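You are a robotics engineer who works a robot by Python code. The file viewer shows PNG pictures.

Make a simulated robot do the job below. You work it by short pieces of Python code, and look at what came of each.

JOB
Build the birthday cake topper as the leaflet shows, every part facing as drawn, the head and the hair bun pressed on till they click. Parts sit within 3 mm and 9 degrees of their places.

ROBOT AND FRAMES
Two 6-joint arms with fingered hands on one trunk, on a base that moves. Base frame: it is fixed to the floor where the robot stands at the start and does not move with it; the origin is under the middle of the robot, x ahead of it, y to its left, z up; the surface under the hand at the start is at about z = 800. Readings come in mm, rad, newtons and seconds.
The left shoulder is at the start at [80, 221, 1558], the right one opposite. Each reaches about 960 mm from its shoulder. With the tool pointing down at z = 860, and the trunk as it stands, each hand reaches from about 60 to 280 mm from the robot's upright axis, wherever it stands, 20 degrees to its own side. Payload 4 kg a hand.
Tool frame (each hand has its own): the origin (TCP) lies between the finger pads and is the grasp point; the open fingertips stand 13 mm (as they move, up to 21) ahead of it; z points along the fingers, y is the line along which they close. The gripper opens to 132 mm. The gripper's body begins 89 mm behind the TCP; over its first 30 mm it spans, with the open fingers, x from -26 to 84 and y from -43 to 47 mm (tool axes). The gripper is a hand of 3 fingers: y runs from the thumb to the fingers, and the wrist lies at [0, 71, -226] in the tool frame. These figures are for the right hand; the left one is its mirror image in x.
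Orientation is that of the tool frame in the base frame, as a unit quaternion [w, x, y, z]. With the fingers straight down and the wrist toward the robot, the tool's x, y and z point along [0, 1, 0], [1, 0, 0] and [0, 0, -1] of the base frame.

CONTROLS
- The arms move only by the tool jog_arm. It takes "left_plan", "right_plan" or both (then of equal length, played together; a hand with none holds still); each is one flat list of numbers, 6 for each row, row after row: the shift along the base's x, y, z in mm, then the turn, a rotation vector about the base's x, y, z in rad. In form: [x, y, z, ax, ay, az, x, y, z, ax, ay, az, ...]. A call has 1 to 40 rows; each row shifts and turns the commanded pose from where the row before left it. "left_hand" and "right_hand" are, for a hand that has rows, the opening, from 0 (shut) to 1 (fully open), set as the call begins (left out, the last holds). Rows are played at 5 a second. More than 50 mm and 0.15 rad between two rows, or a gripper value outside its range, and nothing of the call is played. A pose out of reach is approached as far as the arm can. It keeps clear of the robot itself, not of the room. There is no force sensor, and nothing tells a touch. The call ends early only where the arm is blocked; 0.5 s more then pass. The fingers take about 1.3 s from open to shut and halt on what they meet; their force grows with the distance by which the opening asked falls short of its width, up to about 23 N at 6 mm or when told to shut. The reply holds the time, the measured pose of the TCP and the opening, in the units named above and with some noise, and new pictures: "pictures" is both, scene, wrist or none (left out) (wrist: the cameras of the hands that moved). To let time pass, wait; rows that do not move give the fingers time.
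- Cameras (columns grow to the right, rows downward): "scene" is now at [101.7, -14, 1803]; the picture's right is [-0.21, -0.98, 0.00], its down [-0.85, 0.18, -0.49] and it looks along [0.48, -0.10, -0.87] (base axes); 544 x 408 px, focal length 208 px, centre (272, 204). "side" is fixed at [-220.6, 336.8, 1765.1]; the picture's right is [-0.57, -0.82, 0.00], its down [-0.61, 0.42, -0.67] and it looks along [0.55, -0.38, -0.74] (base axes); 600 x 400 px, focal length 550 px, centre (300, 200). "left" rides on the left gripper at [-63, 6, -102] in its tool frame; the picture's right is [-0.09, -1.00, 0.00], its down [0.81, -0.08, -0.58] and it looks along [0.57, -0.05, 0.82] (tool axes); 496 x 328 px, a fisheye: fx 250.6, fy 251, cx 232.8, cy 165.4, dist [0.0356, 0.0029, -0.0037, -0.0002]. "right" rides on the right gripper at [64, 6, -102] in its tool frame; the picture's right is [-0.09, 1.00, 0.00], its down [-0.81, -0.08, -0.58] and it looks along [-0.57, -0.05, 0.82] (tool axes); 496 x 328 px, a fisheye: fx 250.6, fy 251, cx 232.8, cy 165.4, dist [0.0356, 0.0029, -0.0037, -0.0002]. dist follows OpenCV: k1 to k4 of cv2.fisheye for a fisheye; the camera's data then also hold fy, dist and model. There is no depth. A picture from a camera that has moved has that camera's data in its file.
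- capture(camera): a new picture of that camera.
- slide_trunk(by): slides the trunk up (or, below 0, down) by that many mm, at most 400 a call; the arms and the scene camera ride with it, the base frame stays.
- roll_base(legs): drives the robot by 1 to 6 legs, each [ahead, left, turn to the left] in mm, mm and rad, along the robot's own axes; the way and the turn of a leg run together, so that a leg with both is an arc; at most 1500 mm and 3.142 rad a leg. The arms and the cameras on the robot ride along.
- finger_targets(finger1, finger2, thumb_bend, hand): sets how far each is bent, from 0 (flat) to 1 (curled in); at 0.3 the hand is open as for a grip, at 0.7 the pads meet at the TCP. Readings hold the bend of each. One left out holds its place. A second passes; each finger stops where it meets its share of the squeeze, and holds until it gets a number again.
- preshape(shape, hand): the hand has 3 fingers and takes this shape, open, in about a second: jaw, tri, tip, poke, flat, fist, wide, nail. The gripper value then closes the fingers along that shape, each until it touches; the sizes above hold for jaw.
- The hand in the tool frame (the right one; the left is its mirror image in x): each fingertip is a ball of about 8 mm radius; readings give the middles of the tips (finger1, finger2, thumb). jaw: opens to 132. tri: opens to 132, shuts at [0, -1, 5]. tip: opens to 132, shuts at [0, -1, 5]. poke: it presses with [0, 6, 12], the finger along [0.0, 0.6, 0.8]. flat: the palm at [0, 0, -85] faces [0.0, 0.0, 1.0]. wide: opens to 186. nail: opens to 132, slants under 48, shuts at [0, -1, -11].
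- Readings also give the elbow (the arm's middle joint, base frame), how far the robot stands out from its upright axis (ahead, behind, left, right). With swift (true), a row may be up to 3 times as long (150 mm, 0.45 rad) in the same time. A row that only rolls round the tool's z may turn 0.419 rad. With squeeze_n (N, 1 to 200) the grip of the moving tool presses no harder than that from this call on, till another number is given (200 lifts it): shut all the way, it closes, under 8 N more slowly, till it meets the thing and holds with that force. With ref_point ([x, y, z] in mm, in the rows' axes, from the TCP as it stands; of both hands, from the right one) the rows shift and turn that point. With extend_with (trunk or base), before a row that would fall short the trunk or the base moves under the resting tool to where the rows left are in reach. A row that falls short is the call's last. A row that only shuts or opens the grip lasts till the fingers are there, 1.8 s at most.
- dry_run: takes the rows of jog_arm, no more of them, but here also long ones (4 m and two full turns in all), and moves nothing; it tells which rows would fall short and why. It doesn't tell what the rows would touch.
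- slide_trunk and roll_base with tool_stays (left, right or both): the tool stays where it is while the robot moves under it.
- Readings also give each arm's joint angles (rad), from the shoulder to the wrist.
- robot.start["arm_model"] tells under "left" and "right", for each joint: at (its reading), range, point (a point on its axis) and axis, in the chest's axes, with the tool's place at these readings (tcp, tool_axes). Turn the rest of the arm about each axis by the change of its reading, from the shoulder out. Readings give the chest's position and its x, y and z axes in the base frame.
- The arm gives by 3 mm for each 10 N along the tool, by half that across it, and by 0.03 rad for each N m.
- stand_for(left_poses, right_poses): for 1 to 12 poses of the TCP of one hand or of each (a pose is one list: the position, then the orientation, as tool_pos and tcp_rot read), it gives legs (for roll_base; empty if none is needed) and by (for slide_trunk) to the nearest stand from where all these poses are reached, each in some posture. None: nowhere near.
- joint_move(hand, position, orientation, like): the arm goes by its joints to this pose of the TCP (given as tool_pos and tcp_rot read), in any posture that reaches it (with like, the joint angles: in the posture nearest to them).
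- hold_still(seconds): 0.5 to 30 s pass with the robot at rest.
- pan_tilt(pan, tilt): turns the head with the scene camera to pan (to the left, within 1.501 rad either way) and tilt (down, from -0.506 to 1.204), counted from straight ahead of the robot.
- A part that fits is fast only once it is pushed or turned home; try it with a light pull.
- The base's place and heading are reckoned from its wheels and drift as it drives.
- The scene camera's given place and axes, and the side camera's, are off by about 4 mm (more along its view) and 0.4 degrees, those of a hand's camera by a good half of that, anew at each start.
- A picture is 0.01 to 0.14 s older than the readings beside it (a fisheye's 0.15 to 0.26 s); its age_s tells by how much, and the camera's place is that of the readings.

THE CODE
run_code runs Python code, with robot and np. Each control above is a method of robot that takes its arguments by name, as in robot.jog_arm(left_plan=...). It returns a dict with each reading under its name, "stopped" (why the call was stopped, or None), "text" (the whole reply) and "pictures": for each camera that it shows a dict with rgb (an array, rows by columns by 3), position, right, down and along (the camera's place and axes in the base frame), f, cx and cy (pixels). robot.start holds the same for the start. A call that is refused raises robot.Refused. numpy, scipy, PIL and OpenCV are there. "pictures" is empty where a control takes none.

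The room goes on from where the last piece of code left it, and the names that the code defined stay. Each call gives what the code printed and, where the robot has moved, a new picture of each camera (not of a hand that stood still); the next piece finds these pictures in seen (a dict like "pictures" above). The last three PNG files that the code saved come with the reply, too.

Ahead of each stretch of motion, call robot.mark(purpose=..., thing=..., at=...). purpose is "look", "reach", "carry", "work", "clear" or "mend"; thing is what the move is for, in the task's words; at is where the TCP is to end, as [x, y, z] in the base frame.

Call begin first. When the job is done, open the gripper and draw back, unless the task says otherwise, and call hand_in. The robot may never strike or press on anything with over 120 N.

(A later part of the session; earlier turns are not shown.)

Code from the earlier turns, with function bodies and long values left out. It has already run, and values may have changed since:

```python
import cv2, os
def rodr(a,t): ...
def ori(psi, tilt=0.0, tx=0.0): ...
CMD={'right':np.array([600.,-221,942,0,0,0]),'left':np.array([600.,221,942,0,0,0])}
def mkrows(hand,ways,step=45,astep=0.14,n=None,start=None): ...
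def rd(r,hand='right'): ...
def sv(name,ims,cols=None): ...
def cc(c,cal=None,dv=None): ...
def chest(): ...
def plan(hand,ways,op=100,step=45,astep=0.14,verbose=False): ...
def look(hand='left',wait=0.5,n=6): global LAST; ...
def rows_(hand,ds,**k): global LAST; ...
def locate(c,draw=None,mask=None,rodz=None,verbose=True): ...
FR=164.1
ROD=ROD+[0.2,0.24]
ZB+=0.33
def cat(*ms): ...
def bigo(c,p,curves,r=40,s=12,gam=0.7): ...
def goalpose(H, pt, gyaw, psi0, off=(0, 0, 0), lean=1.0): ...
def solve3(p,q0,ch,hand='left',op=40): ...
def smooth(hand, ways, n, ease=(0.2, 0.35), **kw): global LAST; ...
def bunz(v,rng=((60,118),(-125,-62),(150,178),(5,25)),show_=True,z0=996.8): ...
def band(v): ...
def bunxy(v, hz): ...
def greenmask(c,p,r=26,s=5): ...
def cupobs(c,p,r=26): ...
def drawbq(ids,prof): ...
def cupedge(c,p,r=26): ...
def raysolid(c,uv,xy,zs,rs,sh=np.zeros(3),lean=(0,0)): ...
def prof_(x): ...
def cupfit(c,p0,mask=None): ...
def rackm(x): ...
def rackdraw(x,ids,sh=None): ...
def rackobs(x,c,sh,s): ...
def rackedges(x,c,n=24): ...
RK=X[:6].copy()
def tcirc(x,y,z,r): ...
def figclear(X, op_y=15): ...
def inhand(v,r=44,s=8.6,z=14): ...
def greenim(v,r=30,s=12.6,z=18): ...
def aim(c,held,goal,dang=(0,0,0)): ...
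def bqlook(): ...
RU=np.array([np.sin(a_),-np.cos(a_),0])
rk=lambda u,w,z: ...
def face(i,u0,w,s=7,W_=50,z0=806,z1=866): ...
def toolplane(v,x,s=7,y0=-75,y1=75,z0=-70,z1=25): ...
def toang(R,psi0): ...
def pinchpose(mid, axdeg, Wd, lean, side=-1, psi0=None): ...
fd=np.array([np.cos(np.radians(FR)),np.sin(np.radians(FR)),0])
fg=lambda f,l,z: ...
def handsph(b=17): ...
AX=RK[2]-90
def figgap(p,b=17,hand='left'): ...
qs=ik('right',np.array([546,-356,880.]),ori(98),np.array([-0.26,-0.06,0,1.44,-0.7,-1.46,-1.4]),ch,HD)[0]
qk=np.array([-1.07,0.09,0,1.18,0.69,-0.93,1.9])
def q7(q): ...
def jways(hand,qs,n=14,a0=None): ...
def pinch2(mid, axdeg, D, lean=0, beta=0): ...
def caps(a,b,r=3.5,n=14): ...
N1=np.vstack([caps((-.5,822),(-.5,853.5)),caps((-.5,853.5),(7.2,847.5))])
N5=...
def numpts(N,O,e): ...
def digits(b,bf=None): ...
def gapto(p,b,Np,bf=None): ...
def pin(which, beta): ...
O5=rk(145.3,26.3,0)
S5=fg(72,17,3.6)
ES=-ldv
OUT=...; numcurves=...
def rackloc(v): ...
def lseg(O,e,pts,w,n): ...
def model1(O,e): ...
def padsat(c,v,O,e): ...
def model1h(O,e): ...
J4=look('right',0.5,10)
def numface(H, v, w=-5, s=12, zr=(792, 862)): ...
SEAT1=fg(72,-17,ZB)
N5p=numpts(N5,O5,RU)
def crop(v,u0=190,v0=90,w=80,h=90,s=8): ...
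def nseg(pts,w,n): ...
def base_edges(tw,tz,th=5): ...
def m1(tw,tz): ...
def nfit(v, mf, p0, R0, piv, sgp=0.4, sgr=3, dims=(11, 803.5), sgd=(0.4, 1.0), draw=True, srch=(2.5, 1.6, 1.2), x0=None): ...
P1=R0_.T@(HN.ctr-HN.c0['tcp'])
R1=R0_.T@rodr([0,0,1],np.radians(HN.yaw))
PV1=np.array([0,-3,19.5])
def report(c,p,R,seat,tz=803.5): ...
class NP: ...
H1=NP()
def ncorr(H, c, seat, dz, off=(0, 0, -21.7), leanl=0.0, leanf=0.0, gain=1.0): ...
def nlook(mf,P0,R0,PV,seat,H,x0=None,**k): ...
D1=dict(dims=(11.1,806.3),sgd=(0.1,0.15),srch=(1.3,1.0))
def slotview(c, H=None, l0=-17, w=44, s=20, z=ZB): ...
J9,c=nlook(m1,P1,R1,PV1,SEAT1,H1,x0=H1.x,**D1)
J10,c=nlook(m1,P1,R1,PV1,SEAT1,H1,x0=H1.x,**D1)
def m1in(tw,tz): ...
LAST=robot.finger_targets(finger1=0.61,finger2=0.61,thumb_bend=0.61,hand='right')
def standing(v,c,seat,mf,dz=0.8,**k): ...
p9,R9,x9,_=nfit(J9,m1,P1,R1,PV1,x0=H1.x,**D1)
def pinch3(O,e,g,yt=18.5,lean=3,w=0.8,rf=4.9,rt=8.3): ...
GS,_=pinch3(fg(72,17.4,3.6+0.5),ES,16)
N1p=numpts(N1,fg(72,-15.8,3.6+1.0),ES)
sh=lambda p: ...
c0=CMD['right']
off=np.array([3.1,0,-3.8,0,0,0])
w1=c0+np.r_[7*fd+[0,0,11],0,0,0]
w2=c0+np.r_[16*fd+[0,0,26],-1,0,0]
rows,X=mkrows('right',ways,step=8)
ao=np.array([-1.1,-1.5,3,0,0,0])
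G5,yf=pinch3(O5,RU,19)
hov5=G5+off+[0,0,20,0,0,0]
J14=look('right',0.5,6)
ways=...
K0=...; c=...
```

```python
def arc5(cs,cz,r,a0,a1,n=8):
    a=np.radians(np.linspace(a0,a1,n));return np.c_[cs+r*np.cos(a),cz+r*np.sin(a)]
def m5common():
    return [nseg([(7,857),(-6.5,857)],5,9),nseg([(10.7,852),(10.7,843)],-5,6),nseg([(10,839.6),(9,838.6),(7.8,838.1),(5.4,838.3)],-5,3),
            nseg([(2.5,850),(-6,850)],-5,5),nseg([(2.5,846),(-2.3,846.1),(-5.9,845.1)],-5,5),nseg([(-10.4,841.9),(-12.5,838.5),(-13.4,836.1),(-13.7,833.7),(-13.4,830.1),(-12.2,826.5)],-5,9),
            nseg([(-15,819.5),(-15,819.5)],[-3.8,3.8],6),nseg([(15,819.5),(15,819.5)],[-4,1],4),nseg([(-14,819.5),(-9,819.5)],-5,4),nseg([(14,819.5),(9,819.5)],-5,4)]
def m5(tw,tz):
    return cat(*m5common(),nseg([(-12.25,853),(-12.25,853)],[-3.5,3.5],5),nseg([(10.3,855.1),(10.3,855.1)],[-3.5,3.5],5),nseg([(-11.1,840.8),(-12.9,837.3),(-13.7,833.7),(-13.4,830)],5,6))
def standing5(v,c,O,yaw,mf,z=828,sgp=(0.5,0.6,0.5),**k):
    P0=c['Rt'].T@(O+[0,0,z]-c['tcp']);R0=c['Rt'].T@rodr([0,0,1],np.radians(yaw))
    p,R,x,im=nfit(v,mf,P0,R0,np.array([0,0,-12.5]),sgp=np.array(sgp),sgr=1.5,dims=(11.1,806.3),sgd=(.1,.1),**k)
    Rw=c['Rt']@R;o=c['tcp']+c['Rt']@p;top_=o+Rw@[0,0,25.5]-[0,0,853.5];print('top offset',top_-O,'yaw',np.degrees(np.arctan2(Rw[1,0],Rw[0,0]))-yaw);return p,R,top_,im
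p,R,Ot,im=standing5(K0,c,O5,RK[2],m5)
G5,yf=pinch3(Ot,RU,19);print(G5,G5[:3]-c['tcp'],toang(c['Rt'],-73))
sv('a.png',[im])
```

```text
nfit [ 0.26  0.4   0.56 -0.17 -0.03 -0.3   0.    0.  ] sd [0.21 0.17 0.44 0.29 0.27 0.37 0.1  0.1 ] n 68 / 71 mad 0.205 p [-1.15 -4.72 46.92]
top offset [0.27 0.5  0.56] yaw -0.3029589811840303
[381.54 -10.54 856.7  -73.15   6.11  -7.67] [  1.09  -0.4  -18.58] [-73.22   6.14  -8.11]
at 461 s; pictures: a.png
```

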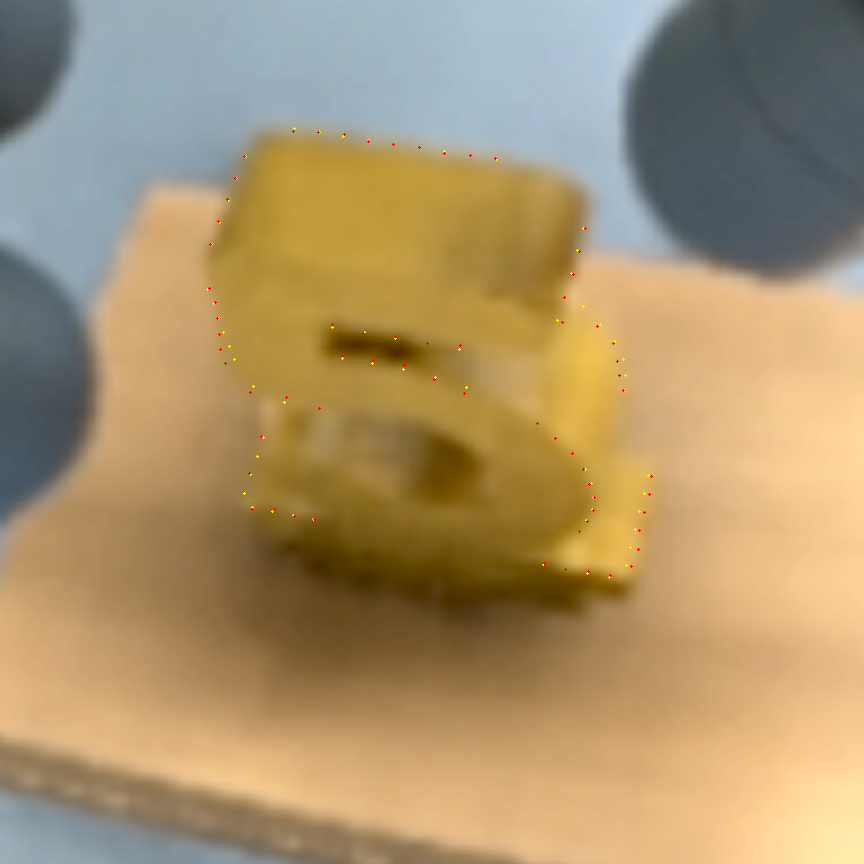

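```python
smooth('right',[CMD['right']+[1.0,-0.4,-18.8,0,0,0.4]],5)
v=look('right',0.5,8);K1=v;c=rackloc(v);p,R,Ot,im=standing5(v,c,O5,RK[2],m5);padsat(c,v,Ot,RU)
G5,yf=pinch3(Ot,RU,19);print(G5,G5[:3]-c['tcp'],toang(c['Rt'],-73))
sv('a.png',[im,bigo(c,O5+[0,0,838],[],r=60,s=7)])
```

```text
max row 4.5 0.002
t 462.6 stop None pos [382.9, -13.2, 857.9] dpos [-2.47 -1.76  4.36] drot [-0.37 -0.33  0.  ] open 33.1 chest [138.0, -124.2, 1584.2] q [-1.03  0.04  1.28  0.56 -1.09  2.06]
look [380.96 -12.63 857.29] d [-4.41 -1.19  3.75] drot [-0.35 -0.36  0.03] open 33.1 tips [[11.6, 21.8, 4.7], [-12.0, 23.4, 4.8], [0.5, -24.1, 4.0]] chest z 1584.2
rack shift [ 1.51  1.71 -0.16] n 40 mad 0.1 tcp [382.47 -10.92 857.13]
nfit [ 1.01  0.25  1.18 -0.8  -0.39  1.75  0.    0.  ] sd [0.27 0.17 0.39 0.21 0.37 0.55 0.1  0.1 ] n 63 / 71 mad 0.274 p [-4.36 -2.98 28.4 ]
top offset [0.8  0.73 1.18] yaw 1.7562112067255256
near finger s 13.8 w -25.1 z 853.0
far finger s 23.6 w -3.7 z 855.6
thumb s -24.8 w 1.8 z 848.7
[382.07 -10.31 857.32 -73.15   6.11  -7.67] [-0.4   0.61  0.19] [-73.16   5.87  -7.71]
at 463 s; pictures: scene, right, side, a.png
```

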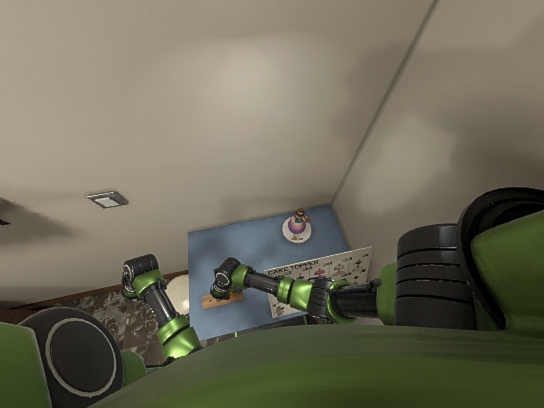

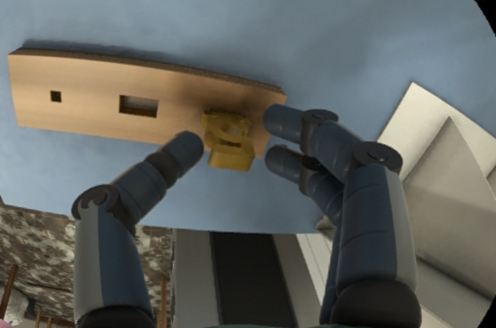

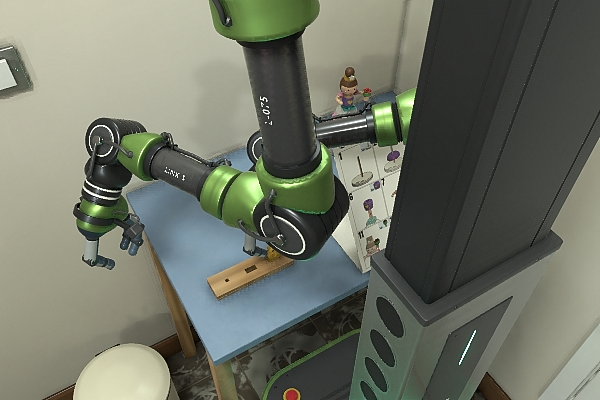

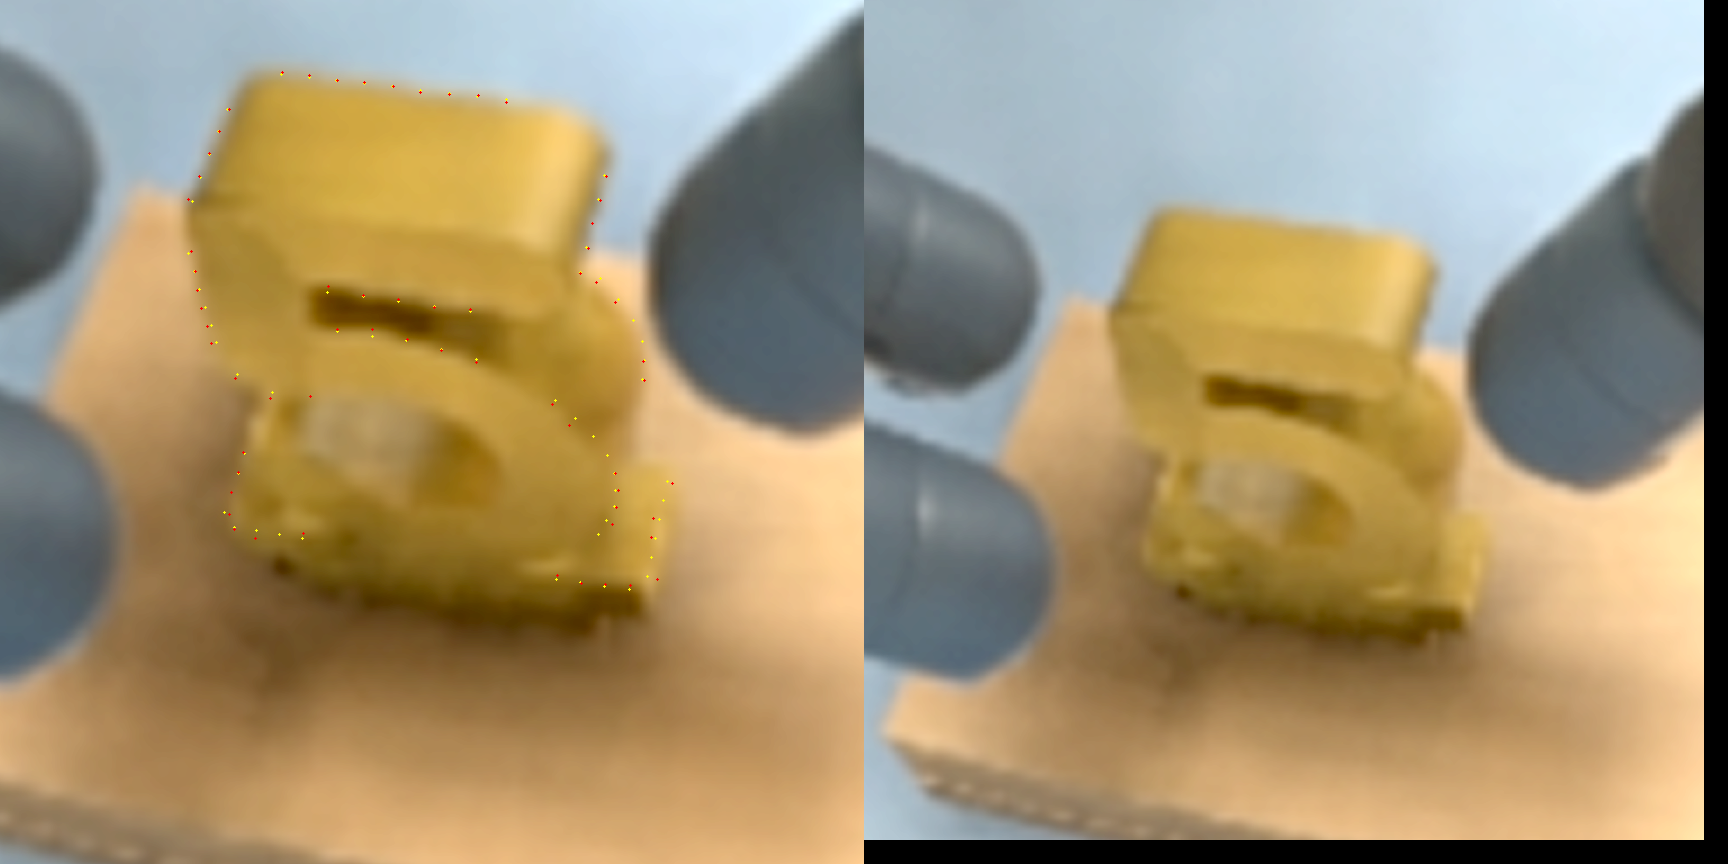

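```python
LAST=robot.finger_targets(finger2=0.76,thumb_bend=0.643,hand='right');rd(LAST);print(LAST['right_fingertips'],LAST['right_bend'])
v=look('right',0.5,8);K2=v;c=rackloc(v)
def m5h(tw,tz): return cat(*m5common(),nseg([(10.3,855.1),(10.3,855.1)],[-4,-2],2),nseg([(7,857),(-7,857)],-5,7))
p,R,Ot,im=standing5(v,c,O5+[0.5,0.5,0],RK[2],m5h,z=828.6);padsat(c,v,Ot,RU)
sv('a.png',[im,crop(K1,s=8),crop(K2,s=8)])
```

```text
t 464.4 stop None pos [381.7, -12.9, 857.7] dpos [-3.67 -1.46  4.16] drot [-0.23 -0.42  0.12] open 27.6 chest [138.0, -124.3, 1584.2] q [-1.03  0.04  1.28  0.56 -1.09  2.06]
[[11.6, 21.8, 4.7], [-12.1, 14.3, 3.1], [-0.2, -18.9, 4.1]] [0.61, 0.67, 0.64]
look [380.95 -12.8  857.2 ] d [-4.41 -1.36  3.66] drot [-0.37 -0.36  0.04] open 26.5 tips [[11.6, 21.8, 4.7], [-12.3, 15.6, 2.9], [-0.5, -18.1, 4.5]] chest z 1584.2
rack shift [ 1.12  0.32 -0.22] n 40 mad 0.1 tcp [382.08 -12.48 856.98]
nfit [-0.41 -0.15  0.51  2.6   0.35 -0.26  0.    0.  ] sd [0.25 0.15 0.4  0.35 0.33 0.57 0.1  0.1 ] n 56 / 64 mad 0.219 p [-4.5  -4.06 28.2 ]
top offset [-0.31 -1.86  1.07] yaw -0.24727633824391937
near finger s 13.2 w -25.3 z 853.0
far finger s 15.6 w -0.9 z 856.4
thumb s -19.3 w 0.4 z 849.1
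at 465 s; pictures: scene, right, side
```

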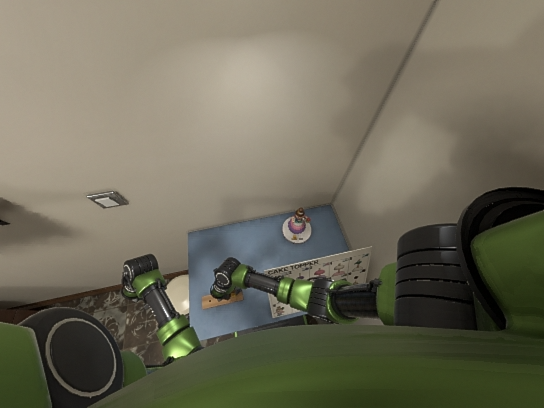

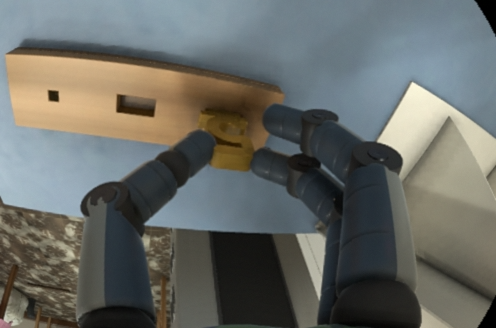

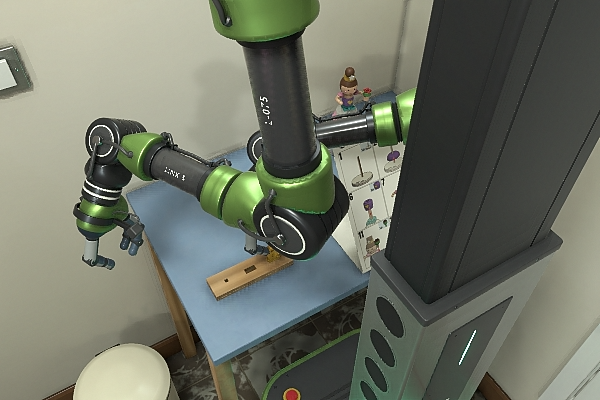

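```python
sv('a.png',[im,crop(K2,s=8)]);sv('b.png',[crop(K1,180,90,100,100,8),crop(K2,180,90,100,100,8)])
for k in (K1,K2): print(k['position'],cc(k)['position'])
```

```text
[449.1  16.1 951.1] [451.85  17.8  954.96]
[449.1  16.  951. ] [451.47  16.28 954.79]
at 465 s; pictures: a.png, b.png
```

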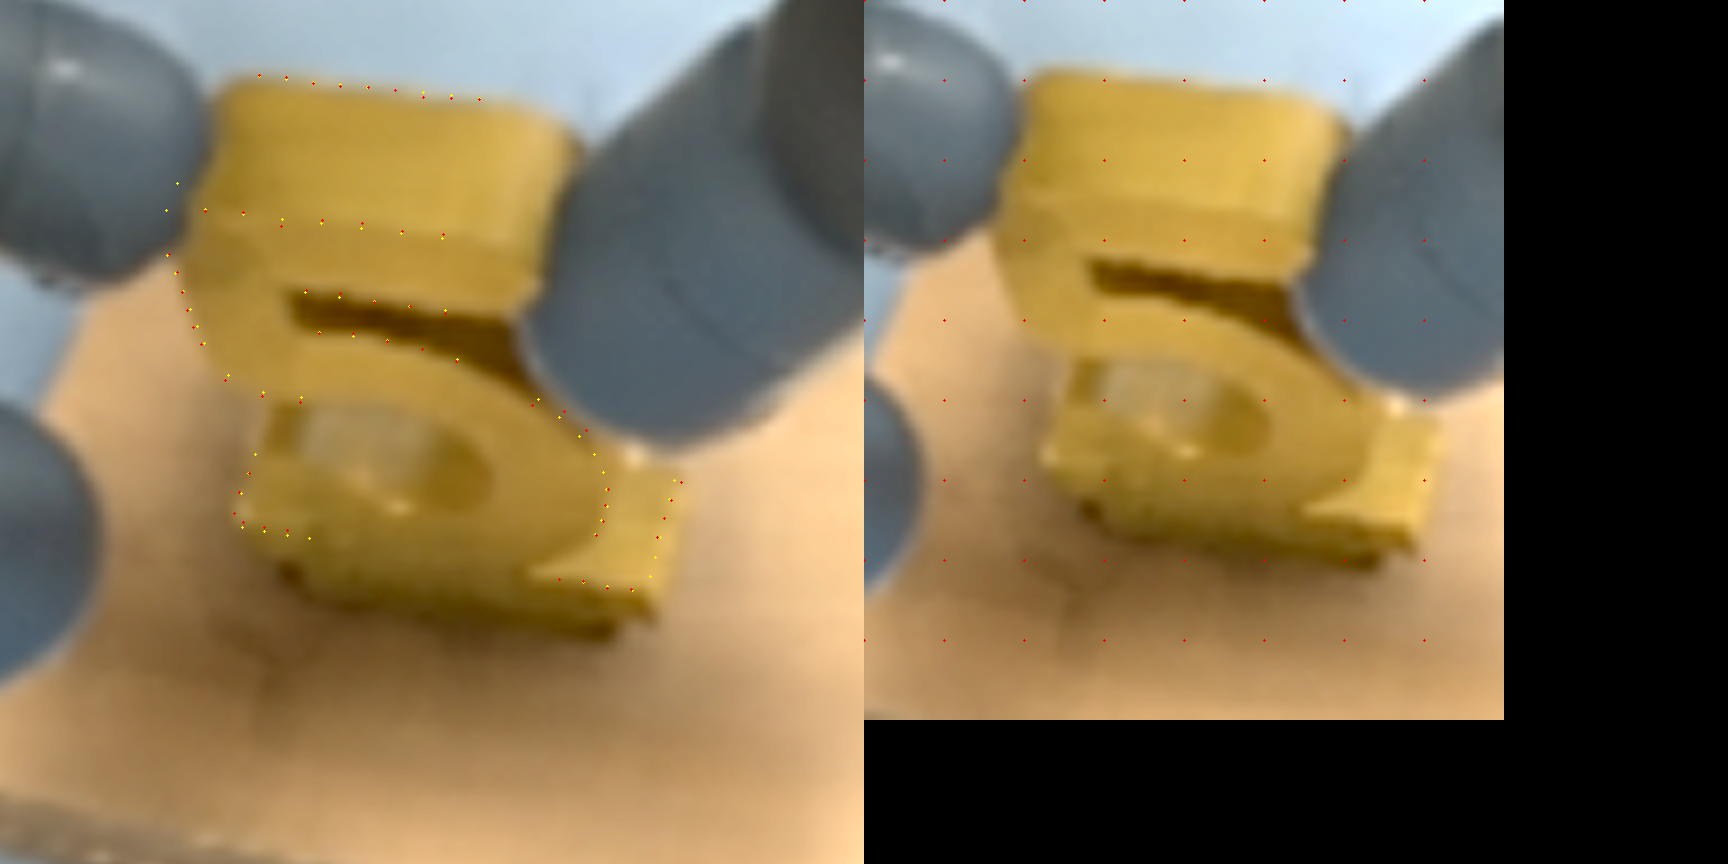

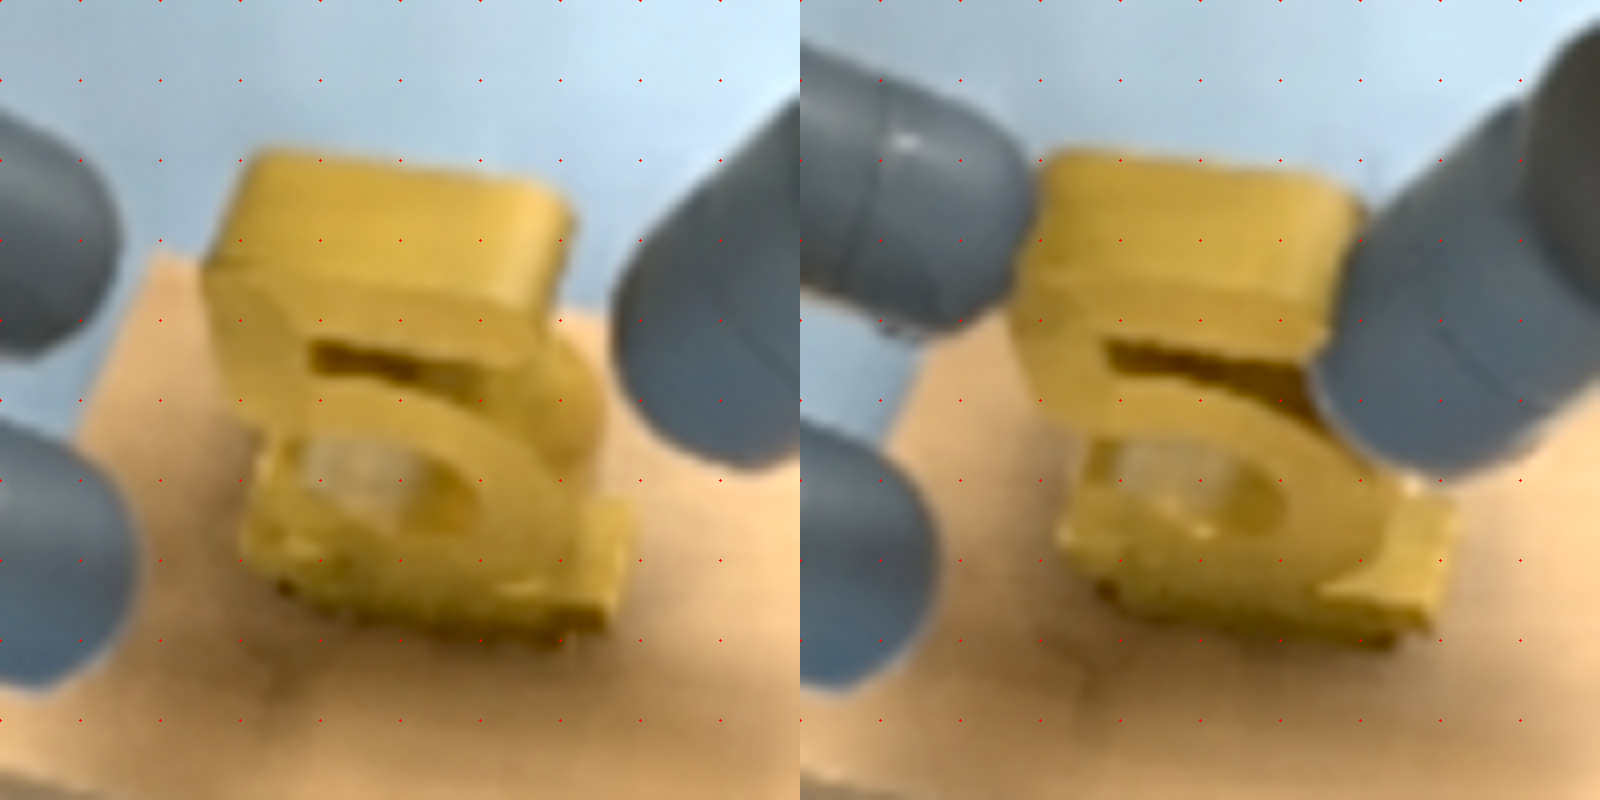

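```python
P5,R5=p,R;PV5=np.array([0,0.8,25.5])
robot.mark(purpose='carry',thing='numeral 5',at=[float(x) for x in GS[:3]])
rows_('right',[(0,-0.04*z,z) for z in (1.5,2,2.5,3,4,4,3)])
v=look('right',0.5,8);K3=v;c=rackloc(v)
def m5t(tw,tz):
    e=base_edges(tw,tz);return cat(m5h(tw,tz),*e[4:7])
p,R,x,im=nfit(v,m5h,P5,R5,PV5,sgp=0.6,dims=(11.1,806.3),sgd=(.1,.1));print(c['tcp']+c['Rt']@p-O5)
sv('a.png',[im,crop(K3,s=8)])
```

```text
t 466.8 stop None pos [382.0, -13.9, 877.1] dpos [-3.37 -1.66  3.56] drot [-0.23 -0.42  0.12] open 26.1 chest [138.0, -124.3, 1584.2] q [-1.03  0.02  1.37  0.55 -1.14  2.1 ]
look [380.87 -14.17 877.03] d [-4.49 -1.93  3.48] drot [-0.33 -0.38  0.06] open 26.1 tips [[11.6, 21.8, 4.7], [-12.3, 15.6, 2.9], [0.1, -17.1, 4.6]] chest z 1584.2
rack shift [ 0.35  0.27 -0.59] n 46 mad 0.07 tcp [381.22 -13.91 876.43]
nfit [-1.74 -0.05 -0.78 -0.2  -2.68  5.34  0.    0.  ] sd [0.37 0.29 0.5  0.43 0.44 0.84 0.1  0.1 ] n 48 / 64 mad 0.223 p [-4.89 -4.29 28.97]
[ -1.21  -1.61 847.8 ]
at 467 s; pictures: scene, right, side, a.png
```

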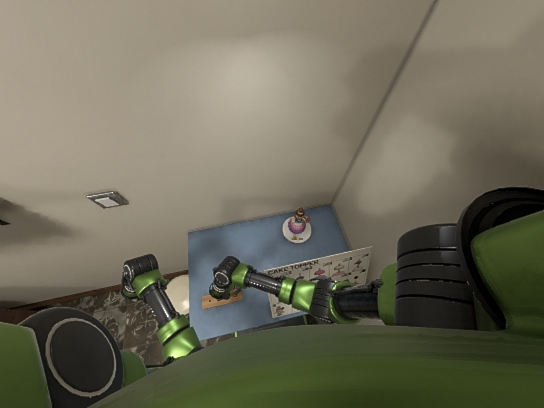

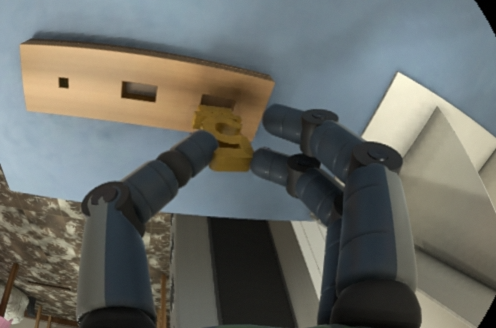

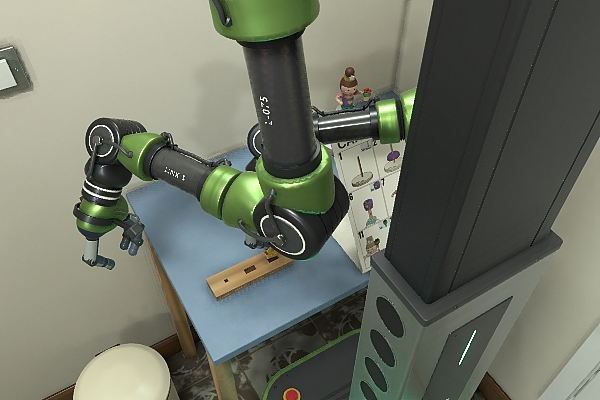

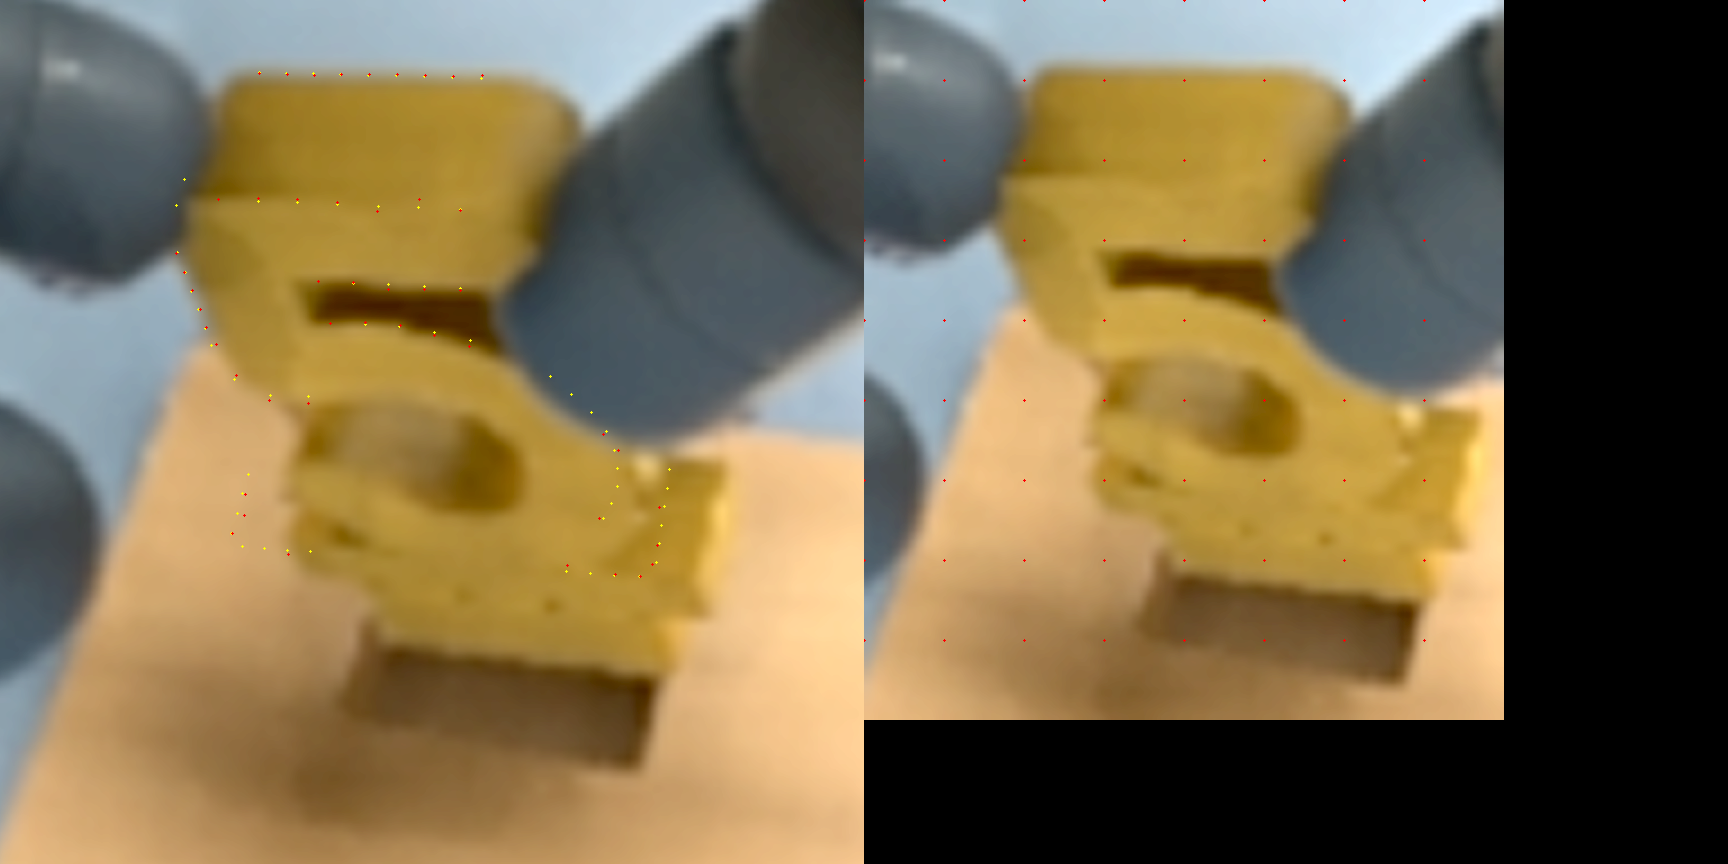

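```python
def m5n(tw,tz):
    e=base_edges(tw,tz);m=m5common()
    return cat(*m[:3],nseg([(2.5,850),(-4,850)],-5,4),nseg([(2.5,846),(-2.3,846.1),(-4.7,845.7)],-5,4),m[6],nseg([(15,819.5),(15,819.5)],[-4,-1],3),nseg([(7,857),(-7,857)],-5,7),*e[4:6],e[7],
               nseg([(-14.3,819.5),(-12,819.5)],5,3),nseg([(-3,839.2),(-5.3,837.4),(-6.6,835.1),(-6.9,832.7),(-6.5,830.3),(-4.8,828),(-2.4,826.7)],-5,9),nseg([(-7.6,857),(-10,856.7),(-11.2,856),(-11.9,854.8)],5,4))
best=[]
for a0 in (4,7,10):
    p,R,x,im=nfit(K3,m5n,P5,R5,PV5,sgp=1.0,sgr=8,dims=(11.1,806.3),sgd=(.1,.2),x0=[-1,0,0,a0,0,3,0,0],srch=(4,3,2,1.4));best.append((p,R,x,im))
sv('a.png',[best[1][3],best[2][3]])
for p,R,x,_ in best:
    Rw=c['Rt']@R;print('lean s',np.degrees(Rw[:,2]@RU),'lean front',np.degrees(Rw[:,2]@np.cross([0,0,1],RU)),'yaw',np.degrees(np.arctan2(Rw[1,0],Rw[0,0]))-RK[2])
    for nm,t in zip(('near','far','thumb'),K3['read']['right_fingertips']):
        e=R.T@(np.array(t)-p);print('  ',nm,'s %.1f w %.1f z %.1f'%(-e[1],-e[0],e[2]+828))
```

```text
nfit [-0.95 -0.7   0.15  7.84 -1.89 -1.23 -0.02  0.21] sd [0.3  0.25 0.39 0.4  0.24 0.43 0.1  0.25] n 75 / 79 mad 0.193 p [-3.65 -6.57 27.34]
nfit [-0.95 -0.7   0.15  7.84 -1.89 -1.23 -0.02  0.21] sd [0.3  0.25 0.39 0.4  0.24 0.43 0.1  0.25] n 75 / 79 mad 0.193 p [-3.65 -6.57 27.34]
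nfit [-0.95 -0.7   0.15  7.84 -1.89 -1.23 -0.02  0.21] sd [0.3  0.25 0.39 0.4  0.24 0.43 0.1  0.25] n 75 / 79 mad 0.193 p [-3.65 -6.57 27.34]
lean s 10.40776852531225 lean front -1.6790299759804381 yaw -1.6658430028249684
   near s 11.8 w -26.6 z 854.5
   far s 14.1 w -2.4 z 859.0
   thumb s -18.2 w -0.8 z 845.6
lean s 10.407785222943676 lean front -1.6790568642014039 yaw -1.6658114333382414
   near s 11.8 w -26.6 z 854.5
   far s 14.1 w -2.4 z 859.0
   thumb s -18.2 w -0.8 z 845.6
lean s 10.407653114184683 lean front -1.6790772488140664 yaw -1.6656540490139395
   near s 11.8 w -26.6 z 854.5
   far s 14.1 w -2.4 z 859.0
   thumb s -18.2 w -0.8 z 845.6
at 467 s; pictures: a.png
```

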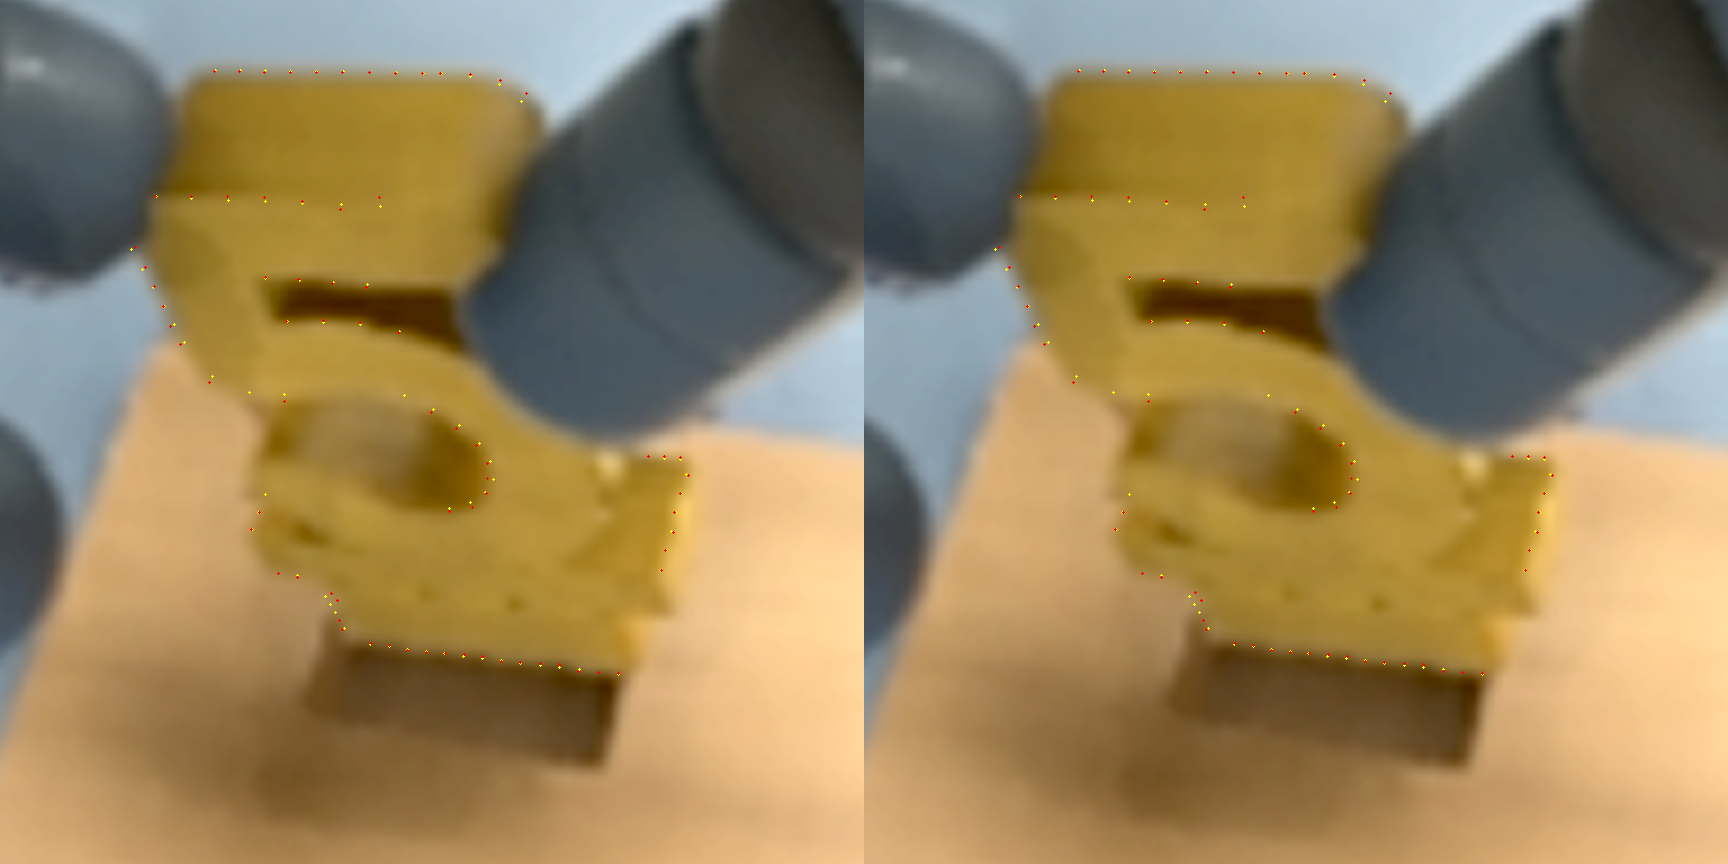

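```python
P5,R5=best[0][0],best[0][1]
D5=dict(sgp=1.0,sgr=5,dims=(11.1,806.5),sgd=(.1,.1),srch=(2.5,1.6,1.3))
p,R,x,im=nfit(K3,m5n,P5,R5,PV5,**D5)
K4=look('right',0.5,8);p,R,x,im=nfit(K4,m5n,P5,R5,PV5,**D5)
def flow(a,b,box):
    u0,v0,u1,v1=box;A=cv2.cvtColor(a['rgb'],cv2.COLOR_RGB2GRAY).astype(np.float32);B=cv2.cvtColor(b['rgb'],cv2.COLOR_RGB2GRAY).astype(np.float32)
    M=np.zeros(A.shape,np.uint8);M[v0:v1,u0:u1]=1
    _,w=cv2.findTransformECC(A,B,np.eye(2,3,dtype=np.float32),cv2.MOTION_TRANSLATION,(3,100,1e-6),M,1);return w[:,2]
print('bowl',flow(K3,K4,(205,112,238,138)),'top',flow(K3,K4,(218,142,248,174)))
```

```text
nfit [-0.08 -0.08 -0.08  0.09 -0.06 -0.03 -0.02  0.04] sd [0.3  0.28 0.35 0.39 0.19 0.43 0.1  0.1 ] n 75 / 79 mad 0.184 p [-3.7  -6.58 27.44]
look [380.88 -14.07 877.12] d [-4.49 -1.83  3.58] drot [-0.32 -0.38  0.06] open 26.1 tips [[11.6, 21.8, 4.7], [-12.3, 15.6, 2.9], [0.1, -17.1, 4.6]] chest z 1584.2
nfit [-0.12 -0.07 -0.12  0.08 -0.09 -0.11 -0.04  0.03] sd [0.29 0.29 0.34 0.39 0.19 0.44 0.1  0.1 ] n 76 / 79 mad 0.179 p [-3.71 -6.61 27.48]
bowl [-0.01 -0.01] top [0.   0.02]
at 468 s; pictures: scene, side
```

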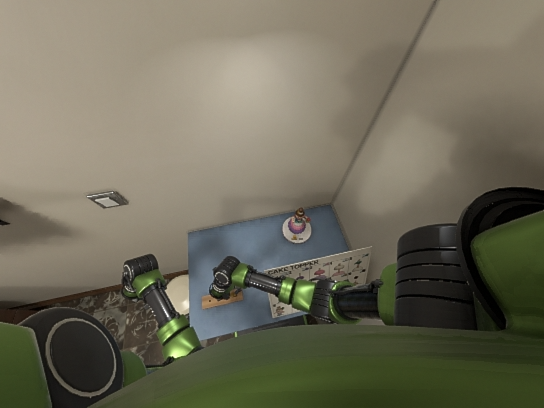

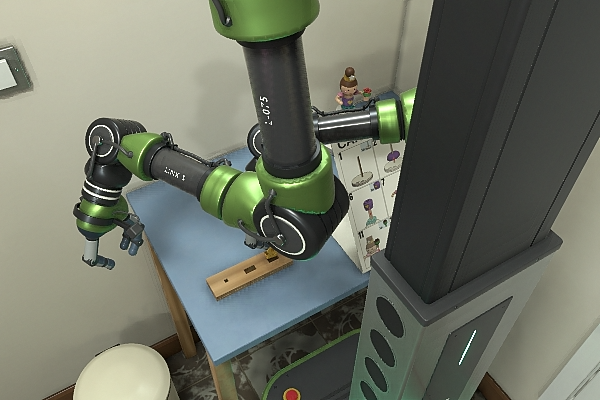

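```python
H5=NP();H5.p,H5.R,H5.x=p,R,x
SEAT5=fg(72,17.4,ZB);OFF=(0,0,-12.5)
gs=goalpose(H5,SEAT5,FR,95,OFF);print(gs)
N1p=numpts(N1,fg(72,-15.8,3.6+1.5),ES)
print('to 1',[gapto(sh(gs)+[0,0,dz,0,0,0],15.6,N1p,22) for dz in(0,2,4,6)],'fig',[figgap(gs+[0,0,dz,0,0,0],18,'right') for dz in(0,15,30,45)])
for dz in (0,25,45): solve3(gs+[0,0,dz,0,0,0],qs,chest(),'right',30)
# the tab has to pass in front of / over the "1"
print(CMD['right'],c['tcp'],'tab tip below TCP',(ori(*gs[3:])@(H5.p+H5.R@[0,0,-21.7])))
```

```text
[ 533.09 -392.29  858.59   95.05   11.14  -17.09]
to 1 [3.7, 4.8, 5.5, 6.4] fig [(19.1, 20, 4), (23.5, 24, 4), (29.4, 24, 4), (32.3, 16, 5)]
[ 533. -392.  859.   95.   11.  -17.] e 0 m 0.93 5 [156. 134.  23.] [ 0.09 -0.18  1.51 -0.39 -1.08 -1.63]
[ 533. -392.  884.   95.   11.  -17.] e 0 m 0.86 5 [156. 134.  40.] [ 0.09 -0.2   1.61 -0.38 -1.15 -1.66]
[ 533. -392.  904.   95.   11.  -17.] e 0 m 0.81 5 [156. 134.  53.] [ 0.09 -0.22  1.68 -0.37 -1.2  -1.69]
[385.37 -12.24 873.54 -73.15   6.11  -7.27] [381.22 -13.91 876.43] tab tip below TCP [  8.9    2.55 -48.66]
at 468 s; pictures: none, as the robot has not moved
```

```python
Q5=np.vstack([np.c_[-w+0*OUT[True][:,0],-OUT[True][:,0],OUT[True][:,1]-828] for w in(-5,5)]+[[[w,s_,z_-828] for w in(-5,5) for s_,z_ in((15,815.5),(-15,815.5),(11,806.3),(-11,806.3),(0,806.3))]])
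def part(x,H=H5): return x[:3]+(H.p+Q5@H.R.T)@ori(*x[3:]).T
ao=np.array([-1.1,-1.5,2.3,0,0,0])
hov=gs-ao+[0,0,20,0,0,0]
ways=[(402,-14,880,-69,7,-9),(450,-25,881,-48,9,-12),(512,-65,878,-5,10,-15),(532,-115,876,35,11,-17),(535,-190,879,70,11,-17),(526,-280,886,91,11,-17),(516,-352,889,95,11,-17),(518,-383,886,95,11.1,-17.1),hov]
plan('right',ways,op=30,verbose=True)
rows,X=mkrows('right',ways,step=8)
print('part to 1',min(np.linalg.norm(part(x+ao)[:,None]-N1p[None],axis=2).min() for x in X[-30:]),'digits to 1',min(gapto(sh(x+ao),15.6,N1p,22) for x in X[-30:]),'fig',min(figgap(x+ao,18,'right')[0] for x in X[-30:]),'lowest',[round(part(x+ao)[:,2].min()) for x in X[::4]])
```

```text
[385. -12. 874. -73.   6.  -7.] [-1.01  0.03  1.34  0.57 -1.14  2.07] 0.2 [261. 177.  47.]
[409. -15. 880. -67.   7. -10.] [-0.97  0.1   1.27  0.55 -1.26  1.96] 0.0 [236. 183.  55.]
[427. -19. 881. -59.   8. -11.] [-0.94  0.16  1.21  0.54 -1.35  1.83] 0.0 [216. 188.  57.]
[442. -22. 881. -52.   9. -12.] [-0.92  0.2   1.15  0.53 -1.42  1.71] 0.0 [201. 192.  61.]
[455. -27. 881. -45.   9. -12.] [-0.91  0.23  1.11  0.5  -1.48  1.59] 0.0 [190. 194.  63.]
[468. -32. 881. -38.   9. -13.] [-0.9   0.26  1.07  0.46 -1.54  1.47] 0.0 [180. 196.  66.]
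[480. -39. 880. -31.  10. -13.] [-0.88  0.28  1.04  0.42 -1.58  1.34] 0.0 [173. 198.  68.]
[491. -46. 880. -24.  10. -14.] [-0.87  0.29  1.02  0.37 -1.63  1.22] 0.0 [166. 198.  69.]
[501. -53. 879. -16.  10. -14.] [-0.86  0.29  1.02  0.32 -1.67  1.09] 0.0 [162. 198.  69.]
[508. -61. 878.  -9.  10. -15.] [-0.85  0.29  1.02  0.26 -1.7   0.97] 0.0 [160. 198.  68.]
[514. -68. 878.  -2.  10. -15.] [-0.85  0.27  1.04  0.2  -1.74  0.84] 0.0 [159. 197.  65.]
[519. -76. 877.   5.  10. -16.] [-0.84  0.25  1.07  0.14 -1.76  0.72] 0.0 [155. 195.  62.]
[524. -84. 877.  12.  11. -16.] [-0.83  0.23  1.1   0.07 -1.78  0.59] 0.0 [152. 193.  58.]
[527. -93. 876.  20.  11. -17.] [-0.82  0.2   1.13  0.01 -1.78  0.45] 0.0 [150. 190.  55.]
[ 530. -103.  876.   27.   11.  -17.] [-0.81  0.17  1.18 -0.06 -1.79  0.32] 0.0 [150. 188.  50.]
[ 532. -113.  876.   34.   11.  -17.] [-0.79  0.13  1.22 -0.12 -1.78  0.17] 0.0 [151. 185.  47.]
[ 533. -125.  876.   41.   11.  -17.] [-0.77  0.1   1.27 -0.18 -1.77  0.03] 0.0 [153. 181.  45.]
[ 534. -138.  877.   48.   11.  -17.] [-0.74  0.06  1.31 -0.24 -1.74 -0.13] 0.0 [156. 178.  42.]
[ 534. -153.  877.   56.   11.  -17.] [-0.71  0.02  1.36 -0.3  -1.71 -0.28] 0.0 [159. 175.  40.]
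[ 535. -170.  878.   63.   11.  -17.] [-0.66 -0.02  1.41 -0.35 -1.66 -0.44] 0.0 [163. 172.  38.]
[ 535. -190.  879.   70.   11.  -17.] [-0.61 -0.07  1.46 -0.39 -1.6  -0.61] 0.0 [167. 170.  37.]
[ 533. -216.  881.   78.   11.  -17.] [-0.53 -0.12  1.52 -0.43 -1.52 -0.81] 0.0 [174. 167.  36.]
[ 530. -248.  884.   86.   11.  -17.] [-0.42 -0.17  1.58 -0.45 -1.43 -1.04] 0.1 [174. 163.  35.]
[ 526. -283.  886.   91.   11.  -17.] [-0.3  -0.21  1.62 -0.44 -1.34 -1.23] 0.0 [173. 162.  35.]
[ 519. -322.  888.   94.   11.  -17.] [-0.16 -0.25  1.66 -0.43 -1.26 -1.41] 0.0 [175. 165.  34.]
[ 516. -364.  889.   95.   11.  -17.] [-0.   -0.26  1.67 -0.4  -1.19 -1.57] 0.0 [175. 161.  34.]
[ 534. -391.  876.   95.   11.  -17.] [ 0.08 -0.2   1.58 -0.38 -1.13 -1.65] 0.0 [155. 135.  35.]
26 rows; clear [150. 135.  34.] err 0.2 q [ 0.08 -0.2   1.58 -0.38 -1.13 -1.65] | every row is in reach
part to 1 11.716048637346349 digits to 1 14.9 fig 25.0 lowest [825, 832, 833, 833, 831, 830, 830, 830, 832, 834, 836, 839, 841, 842, 842, 835]
at 468 s; pictures: scene, side
```

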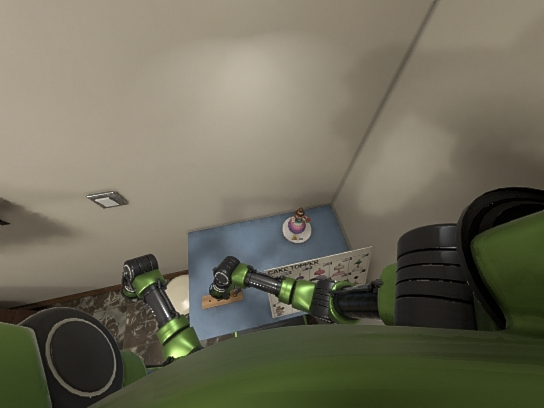

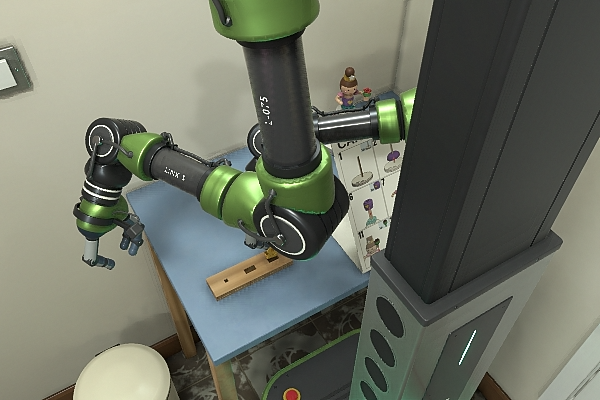

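```python
ways[6]=(514,-350,889,95,11,-17);ways[7]=(517,-383,886,95,11.1,-17.1)
robot.mark(purpose='carry',thing='numeral 5',at=[float(x) for x in gs[:3]])
smooth('right',ways,40,ease=(0.15,0.35))
def m5b(tw,tz):
    e=base_edges(tw,tz);m=m5common()
    return cat(m5n(tw,tz),m[8],m[9],e[6])
SEAT2=fg(72,17,ZB)
K5,c=nlook(m5n,P5,R5,PV5,SEAT2,H5,**D5)
print('bowl',flow(K4,K5,(212,116,238,138)),'top',flow(K4,K5,(220,144,244,165)))
sv('b.png',[slotview(c,H5,17),crop(K5,s=7)])
```

```text
max row 26.4 0.101
t 476.9 stop None pos [531.7, -391.1, 879.7] dpos [-2.49 -0.31  3.41] drot [ 0.15 -0.04 -0.19] open 26.0 chest [138.0, -125.5, 1584.4] q [ 0.08 -0.22  1.61 -0.38 -1.14 -1.65]
look [ 531.56 -391.46  879.62] d [-2.63 -0.67  3.33] drot [ 0.2  -0.08 -0.25] open 26.0 tips [[11.6, 21.8, 4.7], [-12.3, 15.6, 2.9], [0.1, -17.1, 4.6]] chest z 1584.4
locate [ 1.14  0.1  -1.02  0.    0.02  0.01] sd [0.18 0.24 0.31] n 62 mad 0.135 tcp [ 532.67 -391.35  878.57]
nfit [ 0.69  0.43  0.6  -0.07 -0.34  0.27  0.03  0.08] sd [0.37 0.36 0.44 0.41 0.22 0.44 0.1  0.13] n 70 / 79 mad 0.206 p [-2.85 -6.41 26.59]
tab tip f 1.66 l -0.16 z 11.80
bar bottom f 1.62 l -0.10 z 20.72
yaw err 0.14 lean f -0.24 l 0.36
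bowl [1.93 0.77] top [-0.17  0.31]
at 477 s; pictures: scene, right, side, a.png, b.png
```

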